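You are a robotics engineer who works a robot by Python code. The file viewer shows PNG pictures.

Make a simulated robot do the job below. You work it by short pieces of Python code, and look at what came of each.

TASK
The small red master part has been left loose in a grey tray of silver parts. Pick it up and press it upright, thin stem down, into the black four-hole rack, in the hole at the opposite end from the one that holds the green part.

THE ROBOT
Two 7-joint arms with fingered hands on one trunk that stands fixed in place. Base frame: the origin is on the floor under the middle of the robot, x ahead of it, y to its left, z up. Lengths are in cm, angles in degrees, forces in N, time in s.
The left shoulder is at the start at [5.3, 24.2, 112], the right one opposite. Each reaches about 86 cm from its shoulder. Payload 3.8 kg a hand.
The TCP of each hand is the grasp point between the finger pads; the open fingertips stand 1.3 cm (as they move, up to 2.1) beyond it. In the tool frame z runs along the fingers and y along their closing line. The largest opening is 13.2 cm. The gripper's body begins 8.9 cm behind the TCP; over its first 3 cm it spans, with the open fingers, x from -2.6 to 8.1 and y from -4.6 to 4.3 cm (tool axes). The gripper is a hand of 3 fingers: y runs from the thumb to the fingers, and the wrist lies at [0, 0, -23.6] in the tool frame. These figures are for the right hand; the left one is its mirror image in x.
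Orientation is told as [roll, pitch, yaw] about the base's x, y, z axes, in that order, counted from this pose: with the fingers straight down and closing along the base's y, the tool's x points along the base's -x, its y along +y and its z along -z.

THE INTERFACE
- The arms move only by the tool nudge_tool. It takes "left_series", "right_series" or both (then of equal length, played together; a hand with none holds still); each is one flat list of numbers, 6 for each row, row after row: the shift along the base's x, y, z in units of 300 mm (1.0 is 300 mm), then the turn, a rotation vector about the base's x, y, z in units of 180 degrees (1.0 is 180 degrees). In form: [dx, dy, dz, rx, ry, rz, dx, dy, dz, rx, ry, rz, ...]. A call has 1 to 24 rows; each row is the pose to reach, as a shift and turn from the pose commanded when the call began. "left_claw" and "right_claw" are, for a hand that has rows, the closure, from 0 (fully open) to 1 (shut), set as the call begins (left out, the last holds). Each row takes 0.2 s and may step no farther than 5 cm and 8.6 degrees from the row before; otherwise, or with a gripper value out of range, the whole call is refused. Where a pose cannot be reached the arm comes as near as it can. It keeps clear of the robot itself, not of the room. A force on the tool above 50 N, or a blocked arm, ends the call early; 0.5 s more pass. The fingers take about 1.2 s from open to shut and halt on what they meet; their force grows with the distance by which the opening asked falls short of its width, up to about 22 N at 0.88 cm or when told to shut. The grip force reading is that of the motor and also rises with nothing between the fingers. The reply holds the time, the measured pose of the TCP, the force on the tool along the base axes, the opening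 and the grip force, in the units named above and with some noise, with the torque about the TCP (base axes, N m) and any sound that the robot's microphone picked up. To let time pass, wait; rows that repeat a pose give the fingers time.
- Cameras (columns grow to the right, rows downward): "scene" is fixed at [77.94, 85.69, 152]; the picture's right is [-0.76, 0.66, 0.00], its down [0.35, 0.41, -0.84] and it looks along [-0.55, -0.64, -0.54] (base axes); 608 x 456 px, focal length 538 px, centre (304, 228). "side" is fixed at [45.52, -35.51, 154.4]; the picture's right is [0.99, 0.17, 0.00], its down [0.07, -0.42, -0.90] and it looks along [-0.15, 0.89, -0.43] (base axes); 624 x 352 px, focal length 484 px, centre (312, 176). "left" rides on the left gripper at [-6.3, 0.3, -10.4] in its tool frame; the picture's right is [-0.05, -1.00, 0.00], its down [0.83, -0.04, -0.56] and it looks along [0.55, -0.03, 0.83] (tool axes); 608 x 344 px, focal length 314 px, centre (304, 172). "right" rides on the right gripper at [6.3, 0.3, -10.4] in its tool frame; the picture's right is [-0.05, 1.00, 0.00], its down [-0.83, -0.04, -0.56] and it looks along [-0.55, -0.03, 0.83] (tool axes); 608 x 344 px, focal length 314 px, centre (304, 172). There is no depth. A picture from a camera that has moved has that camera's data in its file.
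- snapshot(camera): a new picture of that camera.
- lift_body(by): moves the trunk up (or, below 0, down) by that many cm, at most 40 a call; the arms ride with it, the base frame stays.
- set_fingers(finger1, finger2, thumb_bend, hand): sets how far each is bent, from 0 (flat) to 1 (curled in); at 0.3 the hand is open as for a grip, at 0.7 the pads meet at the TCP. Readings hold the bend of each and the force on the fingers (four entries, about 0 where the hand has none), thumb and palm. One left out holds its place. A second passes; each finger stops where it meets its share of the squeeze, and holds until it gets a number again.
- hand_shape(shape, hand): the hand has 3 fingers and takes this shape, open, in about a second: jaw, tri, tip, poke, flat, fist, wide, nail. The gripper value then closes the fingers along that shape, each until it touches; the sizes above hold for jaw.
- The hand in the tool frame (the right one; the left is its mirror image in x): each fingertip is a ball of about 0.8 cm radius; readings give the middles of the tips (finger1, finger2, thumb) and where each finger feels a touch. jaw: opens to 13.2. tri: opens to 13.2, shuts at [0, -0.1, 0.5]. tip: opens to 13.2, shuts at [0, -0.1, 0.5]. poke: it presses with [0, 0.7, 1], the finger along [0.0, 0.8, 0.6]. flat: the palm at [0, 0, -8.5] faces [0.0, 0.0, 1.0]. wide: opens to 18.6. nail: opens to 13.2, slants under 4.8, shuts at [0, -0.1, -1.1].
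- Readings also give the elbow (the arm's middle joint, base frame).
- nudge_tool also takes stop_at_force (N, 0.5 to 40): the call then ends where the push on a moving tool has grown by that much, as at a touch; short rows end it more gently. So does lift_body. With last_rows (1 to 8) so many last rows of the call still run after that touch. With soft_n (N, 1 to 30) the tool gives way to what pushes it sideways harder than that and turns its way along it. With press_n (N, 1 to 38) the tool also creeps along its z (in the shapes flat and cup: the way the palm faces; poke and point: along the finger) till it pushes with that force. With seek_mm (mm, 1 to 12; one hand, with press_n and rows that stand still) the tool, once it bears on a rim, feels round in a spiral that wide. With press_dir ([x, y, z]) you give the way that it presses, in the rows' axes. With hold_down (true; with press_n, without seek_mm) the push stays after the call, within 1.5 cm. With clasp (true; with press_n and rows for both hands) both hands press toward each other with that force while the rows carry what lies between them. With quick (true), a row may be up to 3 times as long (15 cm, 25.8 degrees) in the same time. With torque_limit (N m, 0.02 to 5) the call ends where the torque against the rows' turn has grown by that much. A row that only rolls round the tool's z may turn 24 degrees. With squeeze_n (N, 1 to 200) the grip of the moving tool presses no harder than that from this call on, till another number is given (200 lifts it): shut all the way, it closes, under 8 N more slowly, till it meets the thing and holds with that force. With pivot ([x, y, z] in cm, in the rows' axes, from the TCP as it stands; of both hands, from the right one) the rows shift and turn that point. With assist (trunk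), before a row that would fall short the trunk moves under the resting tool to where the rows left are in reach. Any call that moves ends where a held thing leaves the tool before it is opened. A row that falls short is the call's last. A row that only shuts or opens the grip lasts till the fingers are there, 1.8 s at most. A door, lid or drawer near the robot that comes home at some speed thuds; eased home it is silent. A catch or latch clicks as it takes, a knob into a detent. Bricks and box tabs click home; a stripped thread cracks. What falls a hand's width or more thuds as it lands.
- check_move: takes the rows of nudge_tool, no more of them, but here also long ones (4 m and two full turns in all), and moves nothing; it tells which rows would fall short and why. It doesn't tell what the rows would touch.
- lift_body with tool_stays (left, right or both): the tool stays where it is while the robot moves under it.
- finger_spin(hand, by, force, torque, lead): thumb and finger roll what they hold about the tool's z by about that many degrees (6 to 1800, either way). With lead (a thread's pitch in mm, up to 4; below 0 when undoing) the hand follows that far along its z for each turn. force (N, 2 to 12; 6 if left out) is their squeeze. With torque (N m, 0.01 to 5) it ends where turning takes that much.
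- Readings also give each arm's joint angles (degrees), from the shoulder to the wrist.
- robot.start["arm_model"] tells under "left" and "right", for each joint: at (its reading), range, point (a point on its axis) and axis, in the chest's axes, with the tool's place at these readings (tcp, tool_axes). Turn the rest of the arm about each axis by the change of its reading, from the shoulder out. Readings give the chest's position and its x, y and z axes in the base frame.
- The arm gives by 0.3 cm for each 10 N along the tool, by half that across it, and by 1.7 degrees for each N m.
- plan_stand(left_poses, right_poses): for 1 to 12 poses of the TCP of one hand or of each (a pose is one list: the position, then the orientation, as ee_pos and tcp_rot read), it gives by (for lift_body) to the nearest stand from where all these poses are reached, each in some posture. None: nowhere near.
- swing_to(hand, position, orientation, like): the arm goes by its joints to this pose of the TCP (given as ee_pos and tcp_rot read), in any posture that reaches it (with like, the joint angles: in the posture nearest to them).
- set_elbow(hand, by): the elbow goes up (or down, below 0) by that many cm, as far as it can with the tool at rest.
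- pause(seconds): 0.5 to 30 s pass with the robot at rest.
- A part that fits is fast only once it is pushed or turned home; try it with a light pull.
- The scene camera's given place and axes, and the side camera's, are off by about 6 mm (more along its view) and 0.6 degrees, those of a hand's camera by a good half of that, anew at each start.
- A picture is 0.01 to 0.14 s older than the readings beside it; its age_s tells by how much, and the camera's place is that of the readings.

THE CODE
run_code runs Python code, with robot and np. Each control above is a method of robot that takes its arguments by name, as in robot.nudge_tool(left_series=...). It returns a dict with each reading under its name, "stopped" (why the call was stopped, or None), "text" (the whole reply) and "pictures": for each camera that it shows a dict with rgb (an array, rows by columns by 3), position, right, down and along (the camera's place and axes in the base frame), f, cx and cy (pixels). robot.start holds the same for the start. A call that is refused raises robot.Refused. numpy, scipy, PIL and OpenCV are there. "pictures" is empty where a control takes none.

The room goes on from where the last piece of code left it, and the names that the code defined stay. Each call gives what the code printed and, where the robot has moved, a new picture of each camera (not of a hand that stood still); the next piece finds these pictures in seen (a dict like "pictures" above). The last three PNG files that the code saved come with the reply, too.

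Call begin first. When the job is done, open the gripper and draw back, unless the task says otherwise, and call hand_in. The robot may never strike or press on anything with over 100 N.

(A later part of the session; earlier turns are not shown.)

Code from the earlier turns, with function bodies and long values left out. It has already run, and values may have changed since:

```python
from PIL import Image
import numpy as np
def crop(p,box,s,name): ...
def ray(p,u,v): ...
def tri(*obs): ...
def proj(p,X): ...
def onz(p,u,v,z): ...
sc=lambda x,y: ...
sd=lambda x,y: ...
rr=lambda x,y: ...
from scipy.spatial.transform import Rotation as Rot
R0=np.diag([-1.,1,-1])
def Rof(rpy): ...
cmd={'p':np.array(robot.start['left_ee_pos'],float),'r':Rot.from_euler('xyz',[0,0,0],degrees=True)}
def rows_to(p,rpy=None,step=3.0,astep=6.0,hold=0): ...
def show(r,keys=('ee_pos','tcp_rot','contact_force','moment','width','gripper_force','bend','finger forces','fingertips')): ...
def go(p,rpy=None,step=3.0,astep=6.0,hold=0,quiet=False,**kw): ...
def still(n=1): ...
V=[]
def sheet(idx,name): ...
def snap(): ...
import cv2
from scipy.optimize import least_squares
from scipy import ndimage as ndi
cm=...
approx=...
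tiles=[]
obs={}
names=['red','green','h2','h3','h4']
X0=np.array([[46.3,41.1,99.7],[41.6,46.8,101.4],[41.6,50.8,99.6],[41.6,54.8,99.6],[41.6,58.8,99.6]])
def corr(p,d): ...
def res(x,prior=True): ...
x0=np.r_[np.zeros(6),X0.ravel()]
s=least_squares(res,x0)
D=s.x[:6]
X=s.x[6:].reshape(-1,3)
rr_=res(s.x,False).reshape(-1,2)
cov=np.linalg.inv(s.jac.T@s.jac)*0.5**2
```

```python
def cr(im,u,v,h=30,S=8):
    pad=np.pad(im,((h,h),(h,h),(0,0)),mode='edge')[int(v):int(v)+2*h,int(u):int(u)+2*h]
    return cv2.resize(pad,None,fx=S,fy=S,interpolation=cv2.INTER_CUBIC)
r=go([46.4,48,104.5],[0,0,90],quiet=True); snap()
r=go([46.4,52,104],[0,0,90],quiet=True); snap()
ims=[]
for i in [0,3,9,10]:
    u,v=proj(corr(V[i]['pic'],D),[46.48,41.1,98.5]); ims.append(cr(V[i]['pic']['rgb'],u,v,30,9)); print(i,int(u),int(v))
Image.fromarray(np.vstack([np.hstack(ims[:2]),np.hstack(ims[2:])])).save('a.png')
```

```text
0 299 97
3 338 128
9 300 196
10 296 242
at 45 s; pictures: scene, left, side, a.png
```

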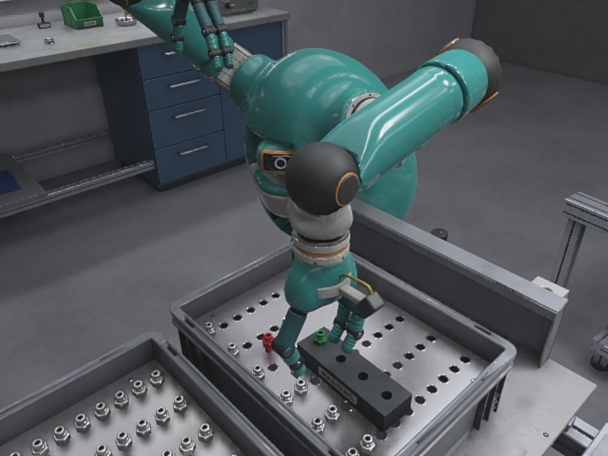

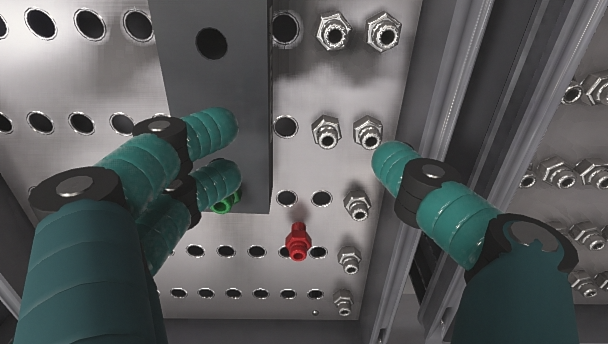

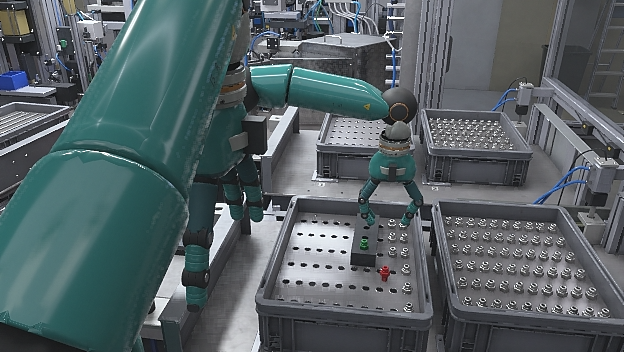

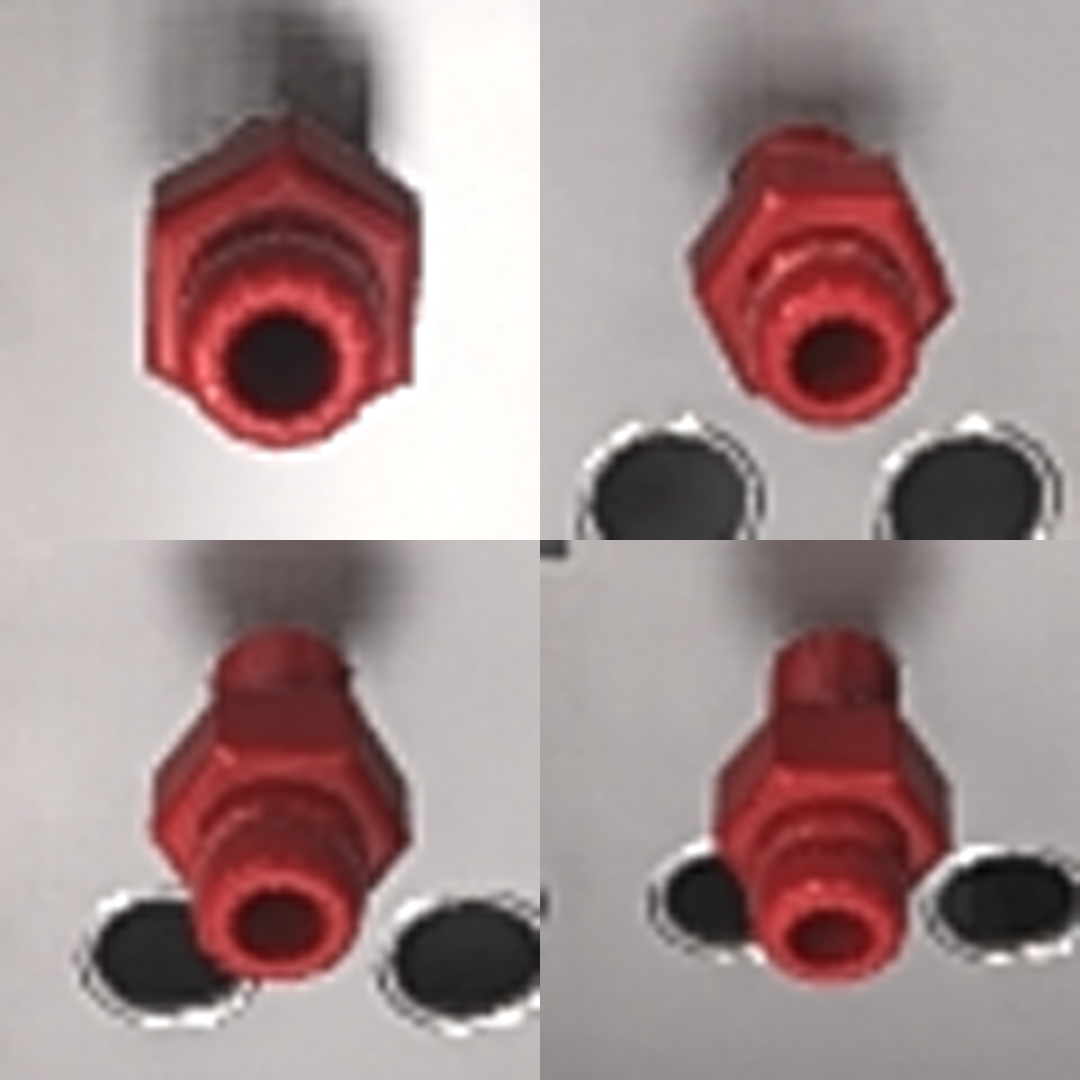

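```python
p10=corr(V[10]['pic'],D)
def ony(p,u,v,y):
    o,d=ray(p,u,v);return o+d*(y-o[1])/d[1]
for nm,py,y in [('hex top',770,41.95),('hex bot',708,41.95),('stem bot',628,41.63),('top ctr',935,41.1)]:
    print(nm,np.round(ony(p10,296+(835-540)/9-30,212+(py-540)/9,y),2))
p9=corr(V[9]['pic'],D)
for nm,py,y in [('hex top',752,41.95),('hex bot',695,41.95),('stem bot',628,41.63),('top ctr',922,41.1)]:
    print(nm,np.round(ony(p9,300+(283)/9-30,166+(py-540)/9,y),2))
# tool pose derived from the camera's place
Rs=[];Ts=[]
for v in V[4:]:
    p=v['pic'];R=Rof(v['rot']);Rc=np.array([p['right'],p['down'],p['along']]).T
    Rs.append(R.T@Rc);Ts.append(R.T@(np.array(p['position'])-v['pos']))
print(np.mean(Rs,0),np.mean(Ts,0))
go([42,53,106],[0,0,45],quiet=True)
r=go([42,52.85,103],[0,0,0],left_claw=0.9,hold=2)
r=go([42,52.85,100.2],step=0.2,stop_at_force=2.5)
print(r['text'])
s=robot.snapshot(camera='left')['pictures']['left'];print(s['position'],s['along'])
r=robot.pause(seconds=0.5);show(r)
```

```text
hex top [46.61 41.95 98.83]
hex bot [46.61 41.95 98.15]
stem bot [46.62 41.63 96.87]
top ctr [46.65 41.1  99.75]
hex top [46.46 41.95 98.87]
hex bot [46.47 41.95 98.17]
stem bot [46.5  41.63 96.84]
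top ctr [46.5  41.1  99.74]
[[-5.18743519e-02  8.30279906e-01  5.54941508e-01]
 [-9.98655723e-01 -4.33800057e-02 -2.84354303e-02]
 [ 4.62147895e-04 -5.55686276e-01  8.31409732e-01]] [ -6.30342989   0.31407236 -10.40253946]
t 49.4 stopped: None
{'ee_pos': [42.28, 52.59, 103.02], 'tcp_rot': [0.1, 0.0, -0.2], 'contact_force': [-0.5, -0.4, 0.3], 'moment': [-0.04, 0.01, 0.01], 'width': 1.3, 'gripper_force': 0.2, 'bend': [0.66, 0.66, 0.66], 'finger forces': [0.1, 0.1, 0.0, 0.0, 0.0, 0.0], 'fingertips': [[-1.2, 1.48, 0.56], [1.23, 1.39, 0.53], [0.0, -1.57, 0.39]]}
t 52.3 stopped: stopped in row 12 (left hand): the force on the tool changed by as much as was asked; the commanded pose now lies on the row's line, as far along as the tool got
{'ee_pos': [41.99, 52.61, 101.11], 'tcp_rot': [0.2, 0.0, -0.1], 'contact_force': [-0.4, 0.0, 0.9], 'moment': [0.0, 0.0, 0.01], 'width': 1.31, 'gripper_force': 0.2, 'bend': [0.66, 0.66, 0.66], 'finger forces': [0.2, 0.3, 0.0, 0.0, 0.0, 0.0], 'fingertips': [[-1.2, 1.48, 0.56], [1.23, 1.39, 0.53], [0.0, -1.57, 0.39]]}
clock: 52.3
left_ee_pos: [41.99, 52.61, 101.11]
left_tcp_rot: [0.2, 0.0, -0.1]
left_contact_force: [-0.4, 0.0, 0.9]
left_moment: [0.0, 0.0, 0.01]
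left_width: 1.31
left_gripper_force: 0.2
left_shape: jaw
left_bend: [0.66, 0.66, 0.66]
left_finger forces: [0.2, 0.3, 0.0, 0.0, 0.0, 0.0]
left_fingertips: [[-1.2, 1.48, 0.56], [1.23, 1.39, 0.53], [0.0, -1.57, 0.39]]
left_joint angles: [0.0, 117.7, 15.7, 87.3, -63.9, 85.2, -85.2]
left_elbow: [12.08, 52.38, 125.79]
right_ee_pos: [30.29, 2.53, 127.86]
right_tcp_rot: [-0.1, 0.0, 0.0]
right_contact_force: [0.0, -0.4, 0.3]
right_moment: [0.02, -0.01, 0.01]
right_width: 13.22
right_gripper_force: 0.0
right_shape: jaw
right_bend: [0.3, 0.3, 0.3]
right_finger forces: [0.1, 0.0, 0.0, 0.0, 0.0, 0.0]
right_fingertips: [[1.21, 7.39, 0.51], [-1.15, 7.45, 0.48], [0.0, -7.47, 0.44]]
right_joint angles: [148.5, 37.8, -59.1, 82.7, 131.3, -115.1, 4.8]
right_elbow: [30.24, -23.61, 137.06]
left joints allow a turn about the tool's z of: [80.0, -280.0]
trunk travel left (down, up): [-42.5, 5.6]
chest position: [2.3, 0.04, 112.88]
chest axes: [[0.9398, 0.0, -0.3417], [0.0, 1.0, 0.0], [0.3417, 0.0, 0.9398]]
stopped in row 12 (left hand): the force on the tool changed by as much as was asked; the commanded pose now lies on the row's line, as far along as the tool got
[ 48.41  52.85 111.6 ] [-0.5557 -0.0255 -0.831 ]
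t 52.8 stopped: None
{'ee_pos': [41.99, 52.62, 101.11], 'tcp_rot': [0.1, 0.0, -0.1], 'contact_force': [-0.1, -0.8, 0.7], 'moment': [0.03, -0.02, 0.01], 'width': 1.31, 'gripper_force': 0.1, 'bend': [0.66, 0.66, 0.66], 'finger forces': [0.2, 0.3, 0.0, 0.0, 0.1, 0.1], 'fingertips': [[-1.2, 1.48, 0.56], [1.23, 1.39, 0.53], [0.0, -1.57, 0.39]]}
at 53 s; pictures: scene, left, side
```

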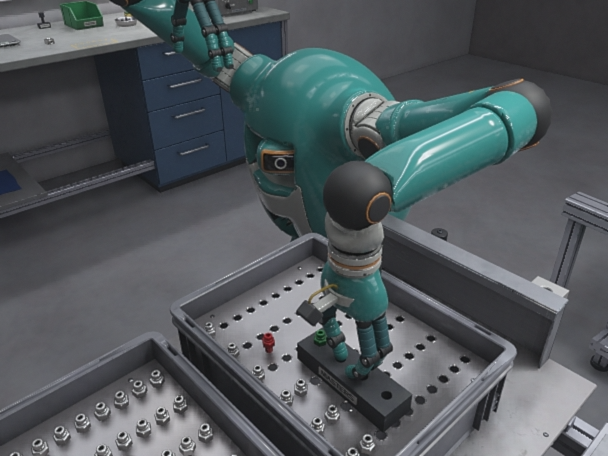

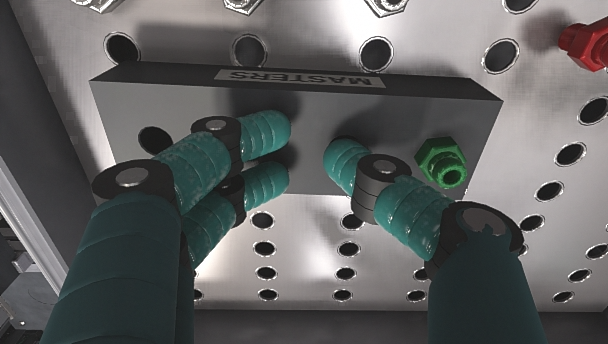

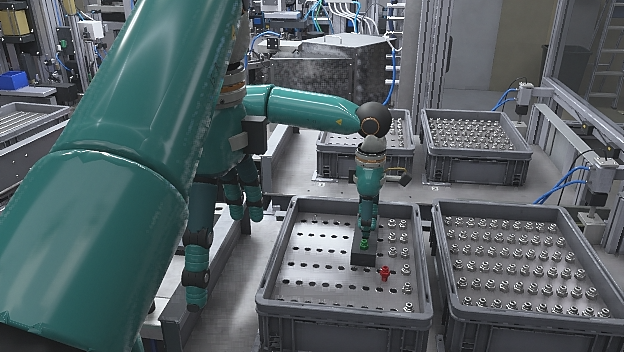

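```python
Rm=np.mean(Rs,0);U,_,Vt=np.linalg.svd(Rm);Rm=U@Vt;Tm=np.array([-6.30,0.31,-10.40])
def tool_of(p):
    Rc=np.array([p['right'],p['down'],p['along']]).T;R=Rc@Rm.T
    return np.array(p['position'])-R@Tm,R
def look():
    robot.pause(seconds=0.5)
    p=robot.snapshot(camera='left')['pictures']['left'];t,R=tool_of(p)
    print('tcp(cam)',np.round(t,2),np.round(Rot.from_matrix(R@R0.T).as_euler('xyz',degrees=True),2),'cmd',np.round(cmd['p'],2))
    return p,t,R
def dark_center(im,a,ch,h=22,S=6,rr=10):
    a=[int(round(a[0])),int(round(a[1]))]
    pad=np.pad(im,((h,h),(h,h),(0,0)),mode='edge')[a[1]:a[1]+2*h,a[0]:a[0]+2*h]
    g=cv2.resize(pad,None,fx=S,fy=S,interpolation=cv2.INTER_CUBIC).astype(float)
    g=ndi.gaussian_filter(g[...,ch] if ch is not None else g.mean(2),2);c=h*S
    yy,xx=np.mgrid[:2*c,:2*c];rad=np.hypot(xx-c,yy-c)
    lo=np.percentile(g[rad<4*S],20)
    hi=np.percentile(g[rad<rr*S],75)
    lab,n=ndi.label(g<(lo+hi)/2)
    gg=np.where(rad<4*S,g,1e9);iy,ix=np.unravel_index(gg.argmin(),g.shape)
    m=ndi.binary_fill_holes(lab==lab[iy,ix]);cy,cx=ndi.center_of_mass(m)
    return a[0]-h+(cx+.5)/S,a[1]-h+(cy+.5)/S,m.sum()/S/S
go([42,52.6,105],quiet=True)
go([46.48,40.93,105],quiet=True,left_claw=0.8)
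r=go([46.48,40.93,102.2],step=1.0,hold=1)
p,t,R=look();cmd['p']=t.copy()
q=corr(p,D);uv=proj(q,[46.48,41.1,99.93]);print(uv)
c=dark_center(p['rgb'],uv,0,rr=12);print(c,onz(q,c[0],c[1],99.93))
big=cr(p['rgb'],304,150,90,5)
for f in r['left_fingertips']:
    Xf=t+R@np.array(f);u,v=proj(q,Xf);rad=0.8*q['f']/np.linalg.norm(Xf-q['position'])
    cv2.circle(big,(int((u-214)*5),int((v-60)*5)),int(rad*5),(255,255,0),1)
Image.fromarray(big).save('a.png')
```

```text
t 56.0 stopped: None
{'ee_pos': [46.63, 40.74, 102.32], 'tcp_rot': [0.1, 0.2, 0.0], 'contact_force': [0.0, -0.1, 0.6], 'moment': [-0.01, -0.02, -0.03], 'width': 2.66, 'gripper_force': 0.1, 'bend': [0.62, 0.62, 0.62], 'finger forces': [0.0, 0.1, 0.1, 0.0, 0.0, 0.1], 'fingertips': [[-1.24, 2.07, 0.5], [1.21, 2.15, 0.53], [0.09, -2.2, 0.38]]}
tcp(cam) [ 46.75  40.79 102.29] [ 0.07 -0.06 -0.12] cmd [ 46.48  40.93 102.2 ]
[299.26644645 139.53407378]
(np.float64(294.2957235116706), np.float64(128.6823613296617), np.float64(564.8888888888889)) [47.01477455 41.34603822 99.93      ]
at 56 s; pictures: scene, left, side, a.png
```

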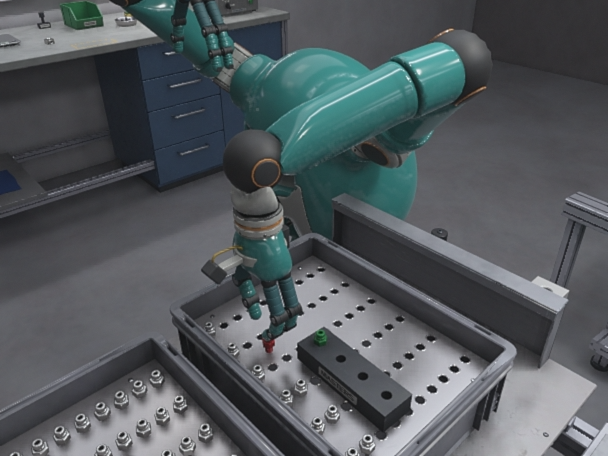

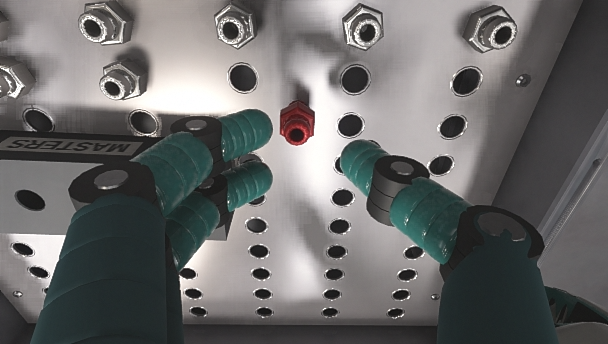

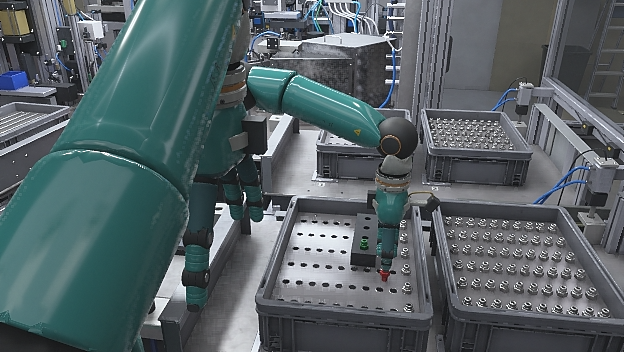

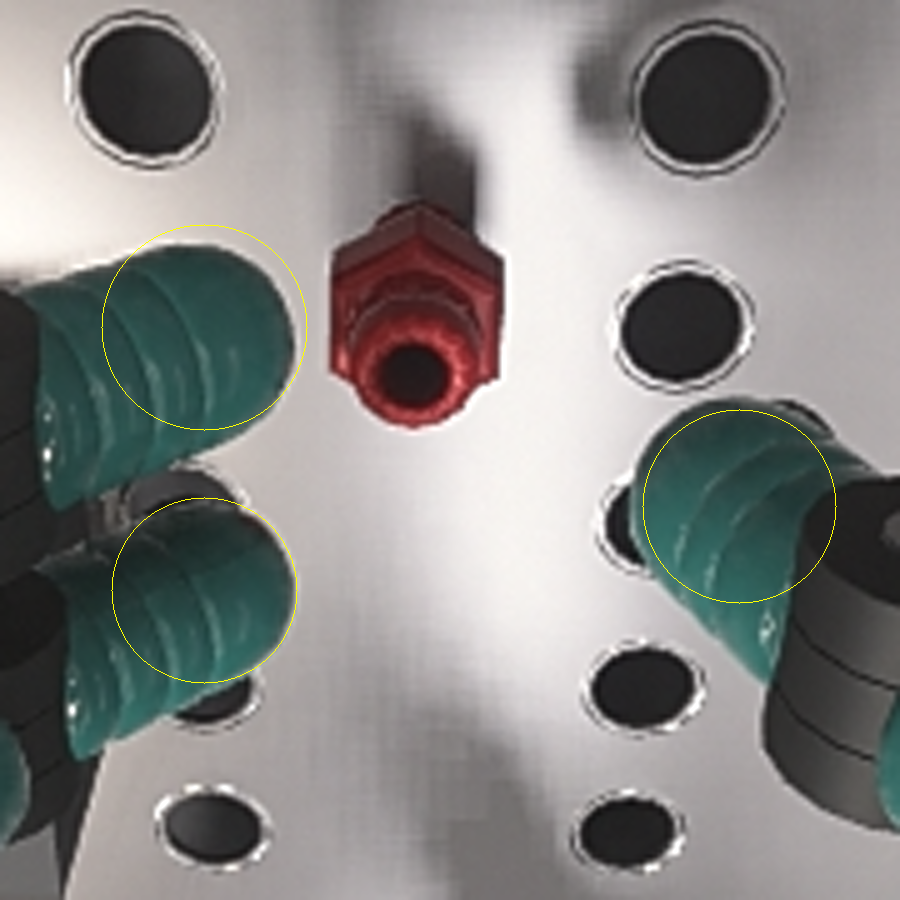

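```python
Xr=onz(q,296.8,135.0,99.93);print(Xr,Xr-t)
tgt=np.array([Xr[0],Xr[1]-0.12,99.2])
r=go([tgt[0],tgt[1],101.6],step=0.5,quiet=True)
r=go(tgt,step=0.3,stop_at_force=3)
p,t,R=look();q=corr(p,D)
def overlay(p,r,name='a.png',extra=()):
    q=corr(p,D);t,R=tool_of(p)
    big=cr(p['rgb'],304,160,80,6)
    f6=lambda u,v:(int((u-224)*6),int((v-80)*6))
    for f in r['left_fingertips']:
        Xf=t+R@np.array(f);u,v=proj(q,Xf);rad=0.8*q['f']/np.linalg.norm(Xf-q['position'])
        cv2.circle(big,f6(u,v),int(rad*6),(255,255,0),1)
    for Xe,rad in extra:
        pts=np.array([f6(*proj(q,np.array(Xe)+rad*np.array([np.cos(a),np.sin(a),0]))) for a in np.linspace(0,2*np.pi,40)])
        cv2.polylines(big,[pts.astype(np.int32)],True,(0,255,255),1)
    Image.fromarray(big).save(name)
overlay(p,r,extra=[([t[0],t[1]+0.12,99.93],0.32),([t[0],t[1]+0.12,98.95],0.98),([t[0],t[1]+0.12,96.95],0.53)])
```

```text
[46.7055031  41.22167366 99.93      ] [-0.04516467  0.4349966  -2.3620499 ]
t 59.2 stopped: None
{'ee_pos': [46.56, 41.24, 98.98], 'tcp_rot': [0.1, 0.1, -0.1], 'contact_force': [-0.1, -0.1, 0.4], 'moment': [-0.02, 0.0, 0.02], 'width': 2.66, 'gripper_force': 0.1, 'bend': [0.62, 0.62, 0.62], 'finger forces': [0.1, 0.0, 0.0, 0.1, 0.0, 0.0], 'fingertips': [[-1.24, 2.07, 0.5], [1.21, 2.15, 0.53], [0.09, -2.2, 0.38]]}
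tcp(cam) [46.44 41.01 99.29] [ 0.16 -0.01 -0.07] cmd [46.71 41.1  99.2 ]
at 60 s; pictures: scene, left, side, a.png
```

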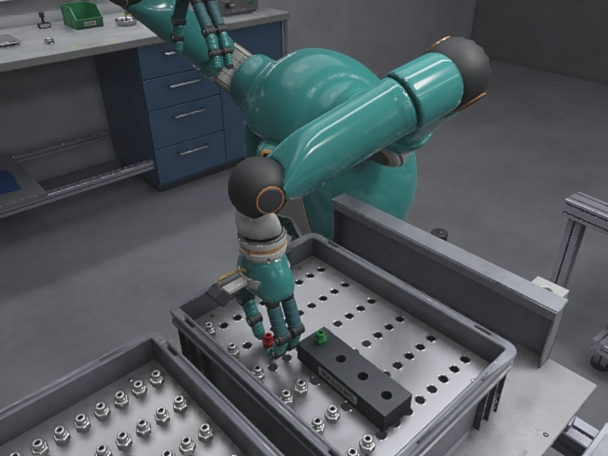

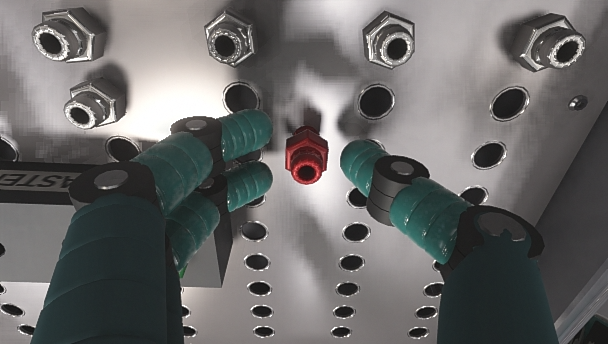

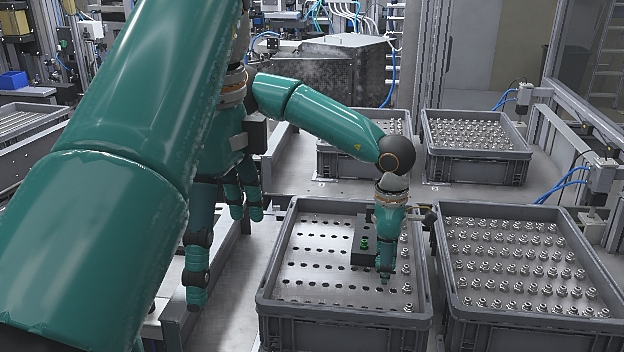

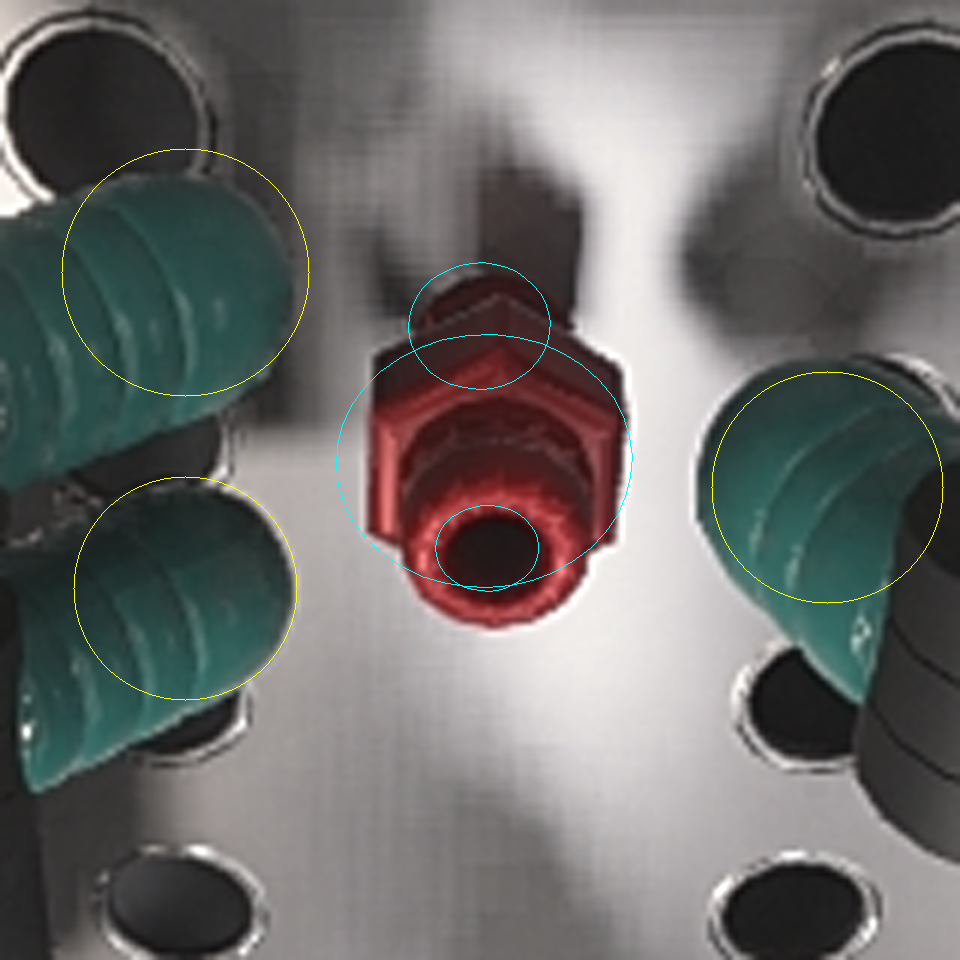

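```python
go(cmd['p']+[0,-0.08,0],quiet=True)
r=robot.nudge_tool(left_series=still(6),left_claw=1.0,squeeze_n=6)
print(r['text'].split('right_ee_pos')[0])
p,t,R=look()
overlay(p,r,extra=[([t[0],t[1]+0.12,99.93],0.32),([t[0],t[1]+0.12,96.95],0.53)])
```

```text
clock: 62.2
left_ee_pos: [46.57, 41.24, 99.01]
left_tcp_rot: [0.1, 0.1, -0.1]
left_contact_force: [0.1, 0.8, -0.3]
left_mean force: [0.04, 0.06, 0.11]
left_moment: [0.0, 0.0, 0.01]
left_width: 0.76
left_gripper_force: 6.0
left_shape: jaw
left_bend: [0.68, 0.68, 0.67]
left_finger forces: [2.7, 2.7, 0.0, 0.1, 4.2, 0.0]
left_fingertips: [[-1.19, 1.11, 0.5], [1.21, 1.1, 0.53], [-0.04, -1.27, 0.44]]
left_touch: [[-0.61, 0.87, 0.43], [0.73, 0.73, 0.49], [0.02, -0.64, 0.39]]
left_joint angles: [-16.3, 136.2, 23.3, 92.6, -50.4, 69.6, -75.4]
left_elbow: [18.26, 46.03, 131.31]

tcp(cam) [46.44 41.   99.29] [ 0.15 -0.02 -0.06] cmd [46.71 41.02 99.2 ]
at 63 s; pictures: scene, left, side, a.png
```

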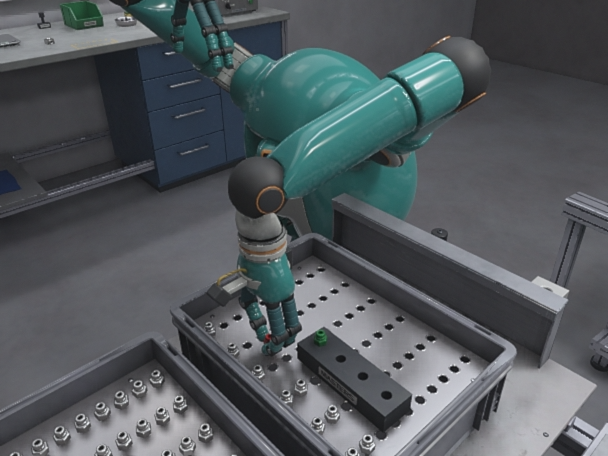

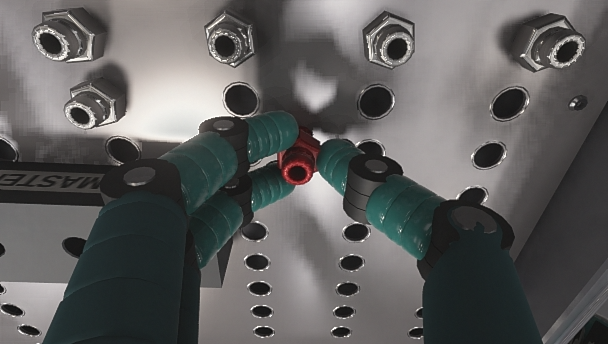

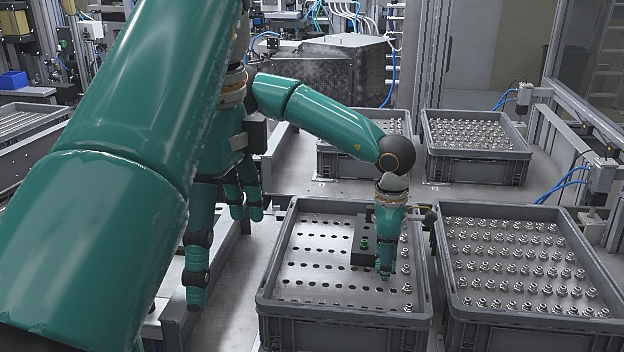

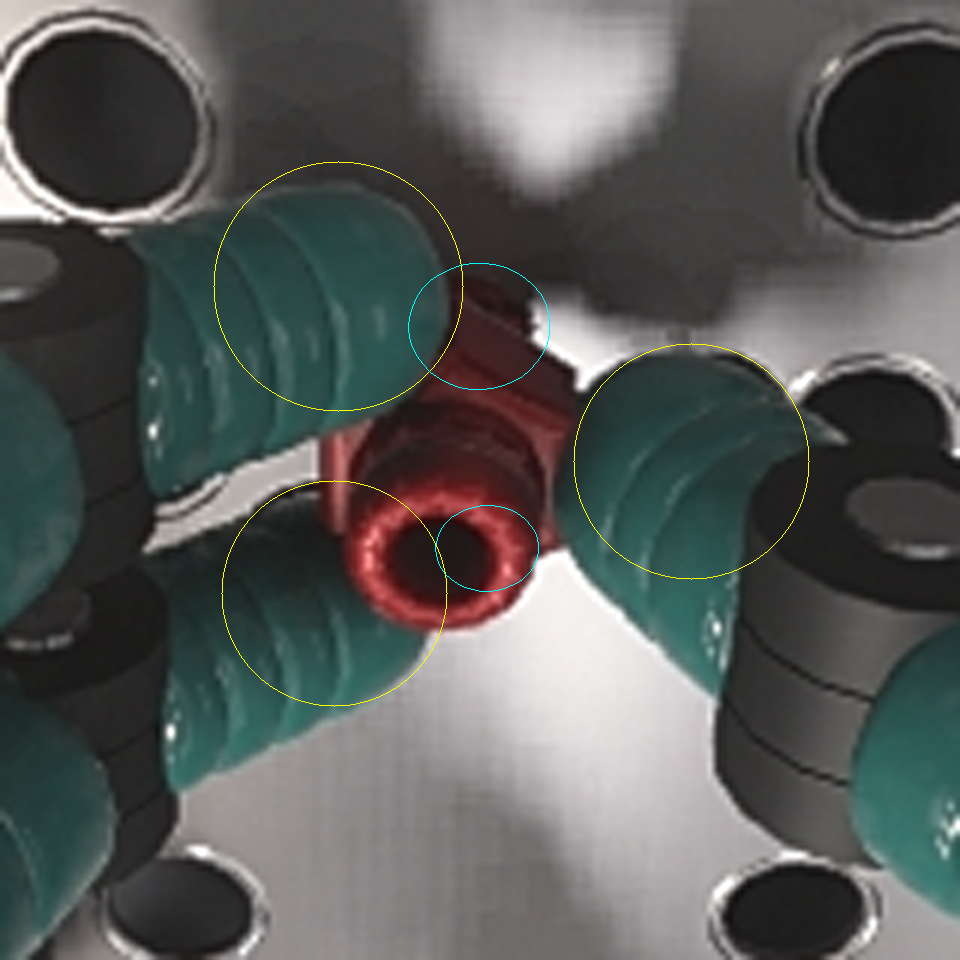

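```python
r=go(cmd['p']+[0,0,2.0],step=0.4,quiet=True)
r=go(cmd['p']+[0,0,4.0],step=0.8)
print(r.get('left_touch'))
p,t,R=look()
overlay(p,r,extra=[([t[0],t[1]+0.4,t[2]+0.7],0.32),([t[0],t[1]+0.4,t[2]-2.3],0.53)])
ps=robot.snapshot(camera='scene')['pictures']['scene'];pd=robot.snapshot(camera='side')['pictures']['side']
a=cr(ps['rgb'],*proj(ps,t-[0,0,1]),25,10);b=cr(pd['rgb'],*proj(pd,t-[0,0,1]),25,10)
Image.fromarray(np.hstack([a,b])).save('b.png')
```

```text
t 65.6 stopped: None
{'ee_pos': [46.47, 41.04, 105.11], 'tcp_rot': [0.2, -0.2, -0.1], 'contact_force': [0.5, -2.0, -0.4], 'moment': [0.05, -0.02, -0.01], 'width': 0.74, 'gripper_force': 6.0, 'bend': [0.68, 0.68, 0.68], 'finger forces': [3.2, 3.0, 0.1, 0.1, 4.8, 0.0], 'fingertips': [[-1.16, 1.16, 0.49], [1.21, 1.1, 0.53], [0.04, -1.2, 0.42]]}
[[-0.65, 0.94, 0.51], [0.62, 0.95, 0.55], [0.03, -0.44, 0.37]]
tcp(cam) [ 46.55  41.07 105.23] [ 0.1  -0.11 -0.11] cmd [ 46.71  41.02 105.2 ]
at 66 s; pictures: scene, left, side, a.png, b.png
```

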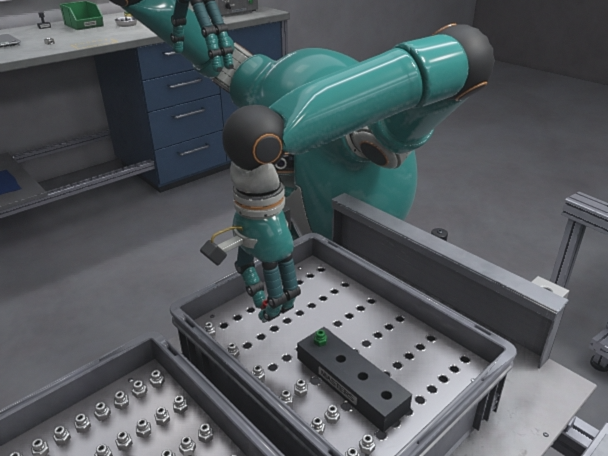

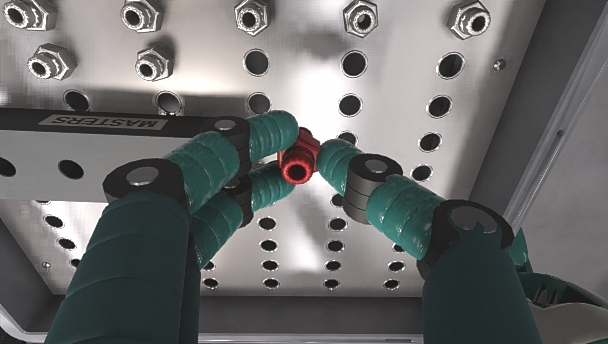

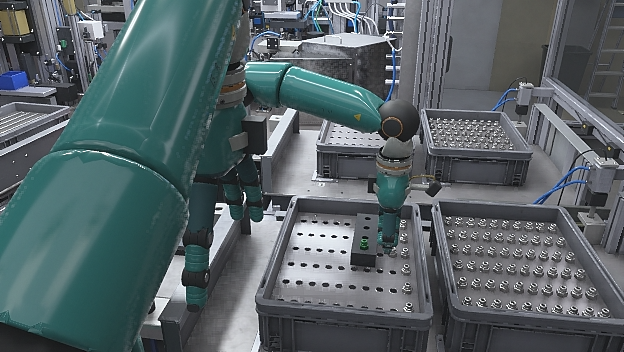

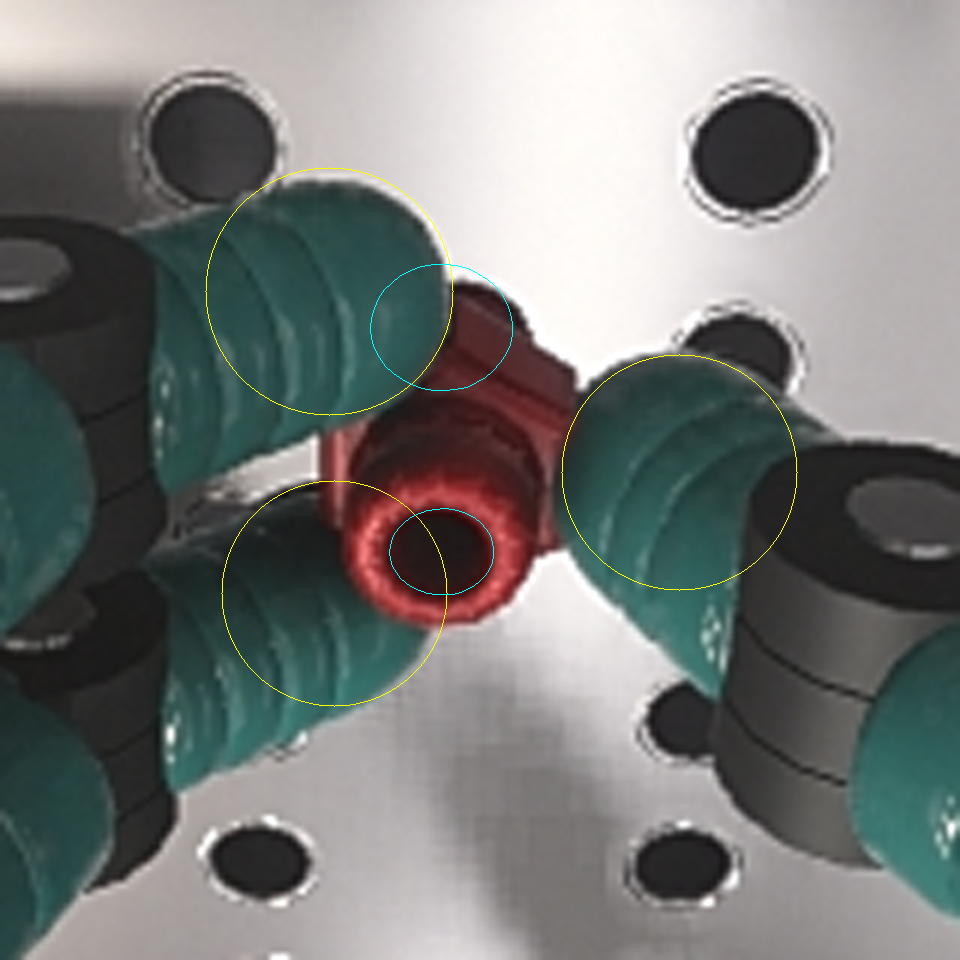

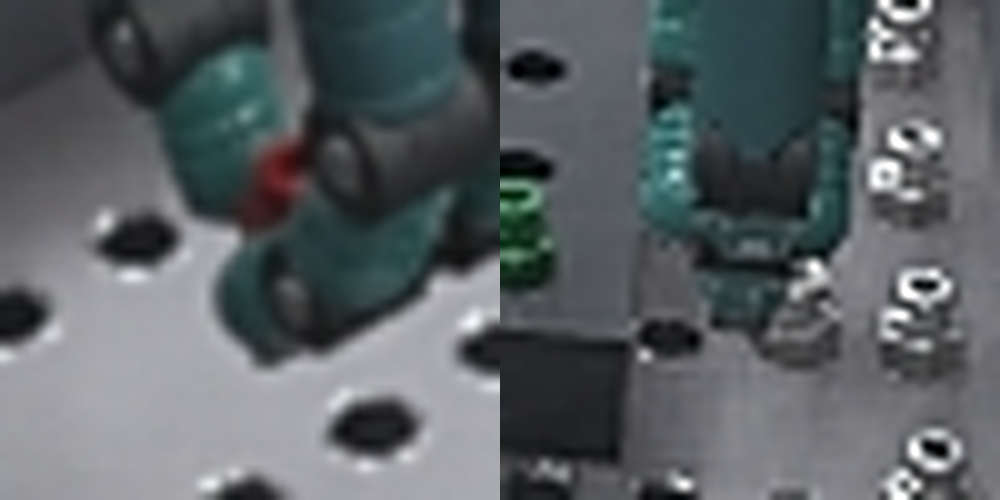

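```python
stem_t=R.T@np.array([-0.07,0.27,-2.25]); top_t=R.T@np.array([-0.02,0.40,0.72])
r=go([42.1,58.5,105.2],[2.5,0,0],step=1.5,hold=1)
p,t,R=look();q=corr(p,D)
uv=proj(q,[41.97,58.86,99.78]);print(uv)
c=dark_center(p['rgb'],uv,None,h=26,rr=22);H=onz(q,c[0],c[1],99.78);print(c,H,'stem',t+R@stem_t)
overlay(p,r,extra=[(t+R@top_t,0.32),(t+R@stem_t,0.53),(H,0.7)])
```

```text
t 69.1 stopped: None
{'ee_pos': [41.93, 58.59, 105.21], 'tcp_rot': [2.6, -0.1, 0.0], 'contact_force': [0.0, 0.5, 0.4], 'moment': [0.01, 0.01, 0.0], 'width': 0.74, 'gripper_force': 6.5, 'bend': [0.68, 0.68, 0.68], 'finger forces': [3.3, 3.1, 0.0, 0.1, 4.8, 0.0], 'fingertips': [[-1.16, 1.16, 0.49], [1.21, 1.1, 0.53], [0.04, -1.2, 0.42]]}
tcp(cam) [ 41.97  58.48 104.98] [2.57 0.   0.02] cmd [ 42.1  58.5 105.2]
[302.32174288 109.40983282]
(np.float64(300.5971360191952), np.float64(113.54848078641645), np.float64(756.3611111111112)) [41.73104362 58.93887258 99.78      ] stem [ 41.89554389  58.85002072 102.74091436]
at 70 s; pictures: scene, left, side, a.png
```

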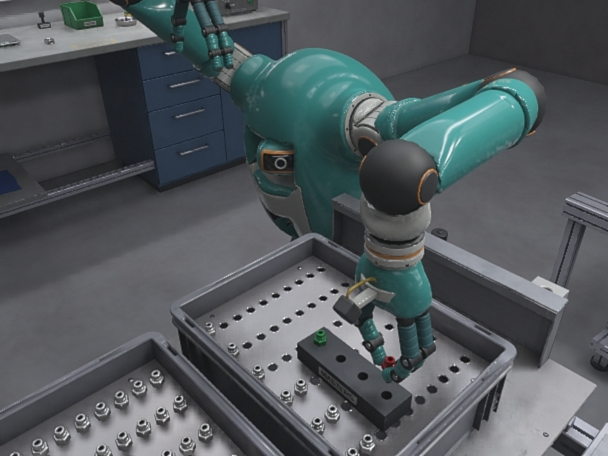

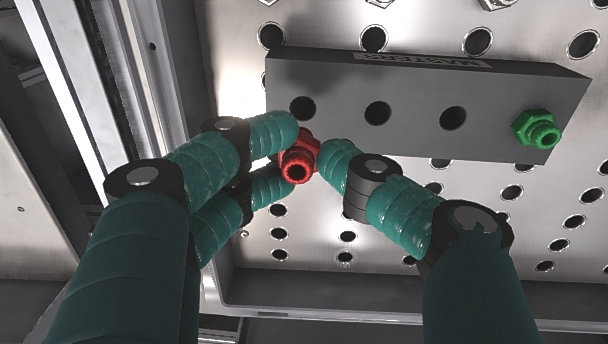

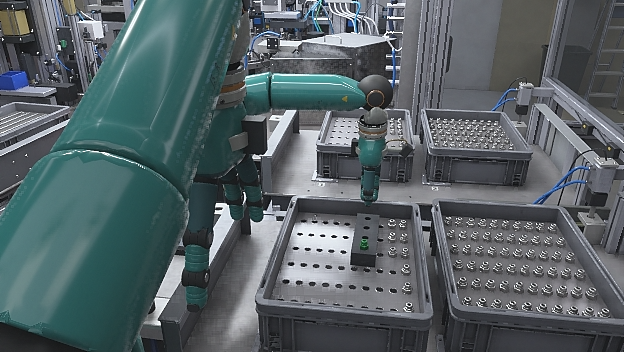

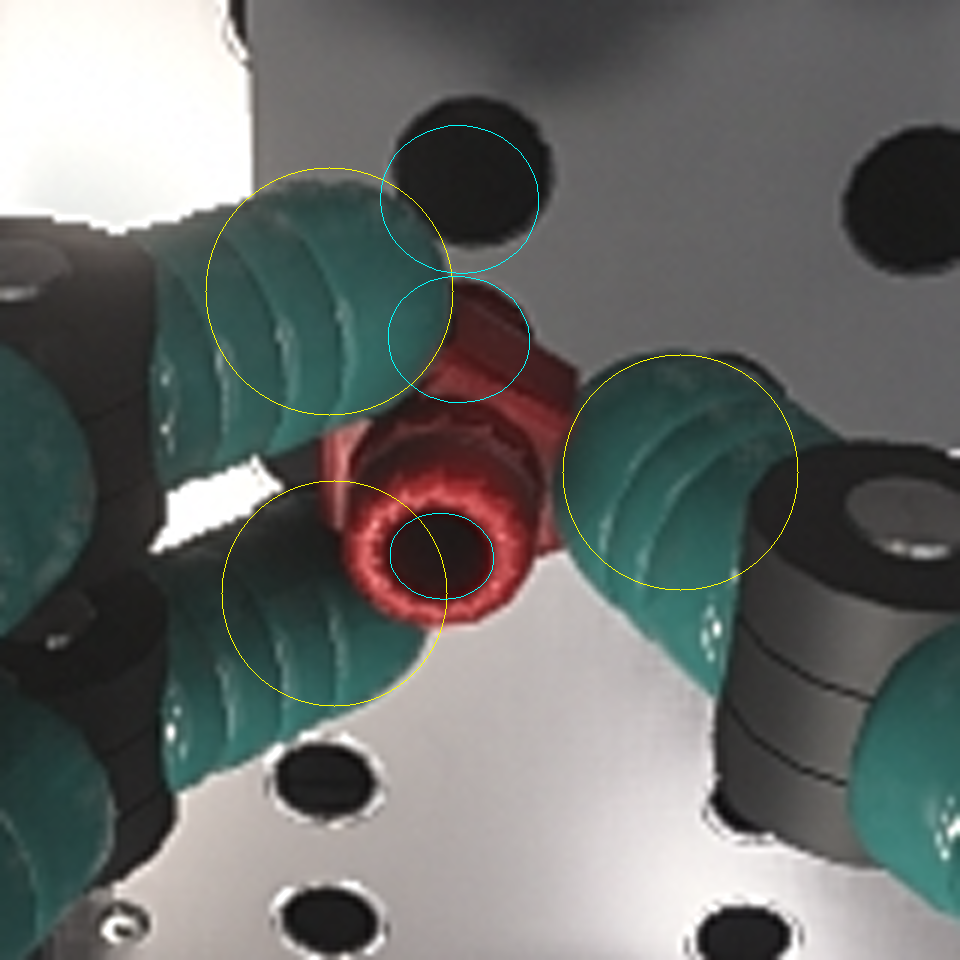

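```python
H=onz(q,302.8,108.7,99.7);print(H)
r=go([42.15,58.49,102.5],step=0.5,hold=1,stop_at_force=3)
p,t,R=look();q=corr(p,D)
S_=t+R@stem_t;print('stem',S_)
overlay(p,r,extra=[(t+R@top_t,0.32),(S_,0.53),([S_[0],S_[1],99.78],0.7)])
for nm,g_,ch in [('h3',[41.98,54.87,99.78],None),('h2',[42,50.85,99.78],None)]:
    uv=proj(q,g_);print(nm,uv)
```

```text
[41.97804429 58.83754393 99.7       ]
t 71.2 stopped: None
{'ee_pos': [42.06, 58.69, 102.48], 'tcp_rot': [2.6, -0.1, 0.0], 'contact_force': [-0.8, 0.5, -0.3], 'moment': [0.02, -0.02, -0.02], 'width': 0.74, 'gripper_force': 6.2, 'bend': [0.68, 0.68, 0.68], 'finger forces': [3.3, 3.2, 0.1, 0.0, 4.8, 0.0], 'fingertips': [[-1.16, 1.16, 0.49], [1.21, 1.1, 0.53], [0.04, -1.2, 0.42]]}
tcp(cam) [ 41.99  58.48 102.51] [ 2.61  0.05 -0.09] cmd [ 42.15  58.49 102.5 ]
stem [ 41.91419456  58.85168963 100.27692486]
h3 [386.92434706 135.77937048]
h2 [473.51207717 140.66570357]
at 72 s; pictures: scene, left, side, a.png
```

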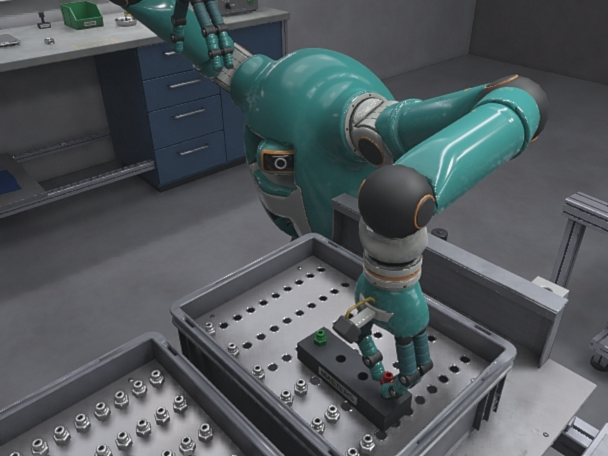

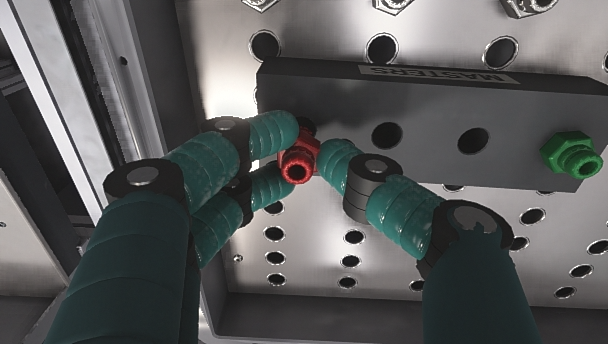

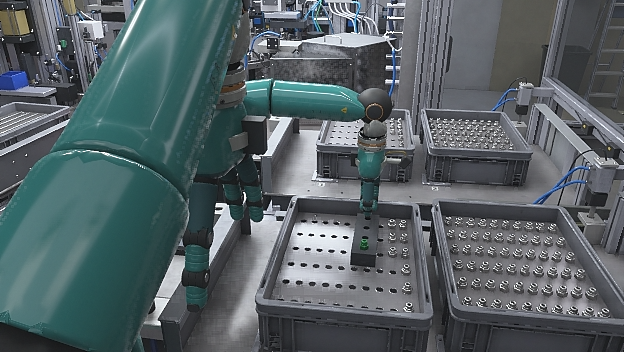

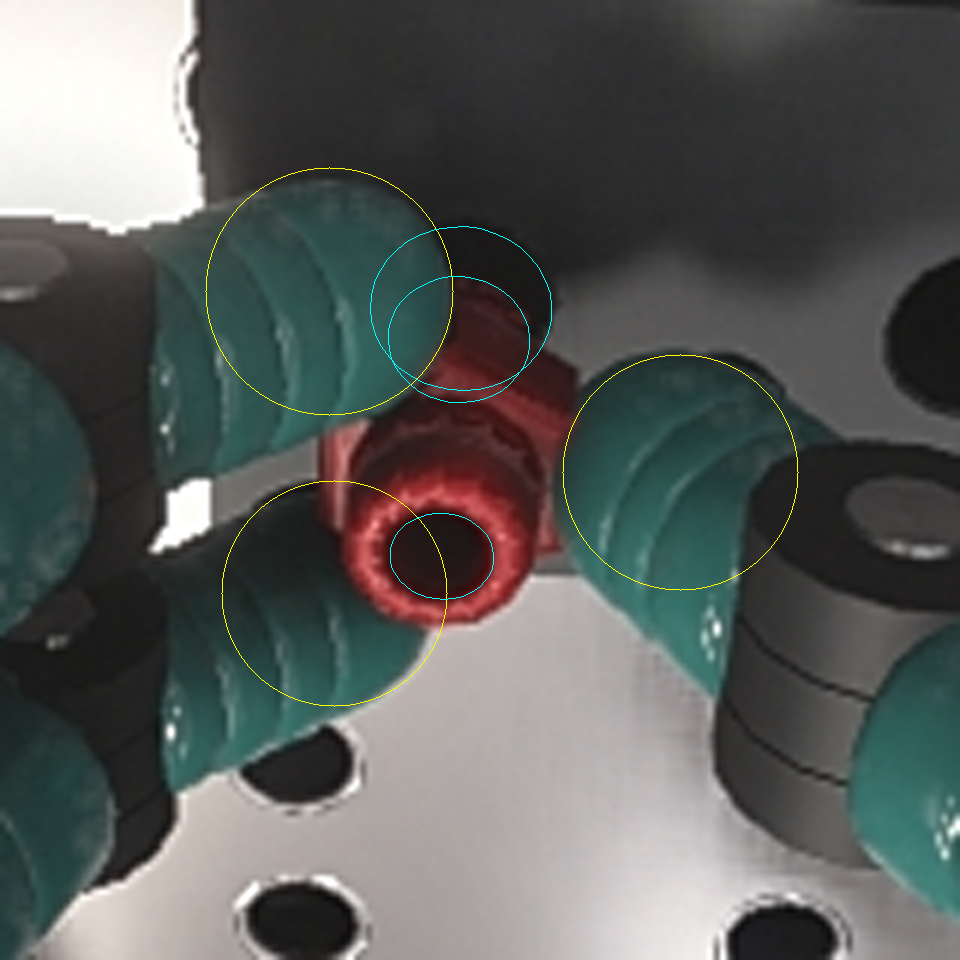

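```python
keep=cmd['p'].copy()
r=go([42.15,58.49,101.0],step=0.1,stop_at_force=3)
print(r['text'].split('right_ee_pos')[0]);print([l for l in r['text'].split('\n') if 'sound' in l or 'click' in l])
r2=robot.pause(seconds=0.5);print(r2.get('left_mean force'),r2['left_contact_force'])
p,t,R=look();q=corr(p,D)
S_=t+R@stem_t;print('stem',S_)
overlay(p,r,extra=[(t+R@top_t,0.32),([S_[0],S_[1],99.78],0.7)])
```

```text
t 73.8 stopped: stopped in row 8 (left hand): the force on the tool changed by as much as was asked; the commanded pose now lies on the row's line, as far along as the tool got
{'ee_pos': [42.07, 58.43, 101.96], 'tcp_rot': [2.6, -0.1, 0.0], 'contact_force': [0.4, 0.8, 1.1], 'moment': [-0.02, 0.04, -0.03], 'width': 0.74, 'gripper_force': 6.0, 'bend': [0.68, 0.68, 0.68], 'finger forces': [4.1, 3.7, 0.1, 0.0, 5.4, 0.0], 'fingertips': [[-1.16, 1.16, 0.49], [1.21, 1.1, 0.53], [0.04, -1.2, 0.42]]}
clock: 73.8
left_ee_pos: [42.07, 58.43, 101.96]
left_tcp_rot: [2.6, -0.1, 0.0]
left_contact_force: [0.4, 0.8, 1.1]
left_moment: [-0.02, 0.04, -0.03]
left_width: 0.74
left_gripper_force: 6.0
left_shape: jaw
left_bend: [0.68, 0.68, 0.68]
left_finger forces: [4.1, 3.7, 0.1, 0.0, 5.4, 0.0]
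left_fingertips: [[-1.16, 1.16, 0.49], [1.21, 1.1, 0.53], [0.04, -1.2, 0.42]]
left_touch: [[-0.69, 0.79, 0.54], [0.73, 0.86, 0.52], [0.02, -0.5, 0.46]]
left_joint angles: [-1.5, 119.1, 12.8, 77.6, -63.8, 85.6, -95.0]
left_elbow: [12.7, 51.95, 126.37]

[]
[0.14, 0.12, 0.86] [0.7, -0.1, 0.3]
tcp(cam) [ 42.11  58.41 101.87] [2.67 0.02 0.01] cmd [ 42.07  58.43 101.96]
stem [42.03120965 58.78387069 99.63265199]
at 75 s; pictures: scene, left, side, a.png
```

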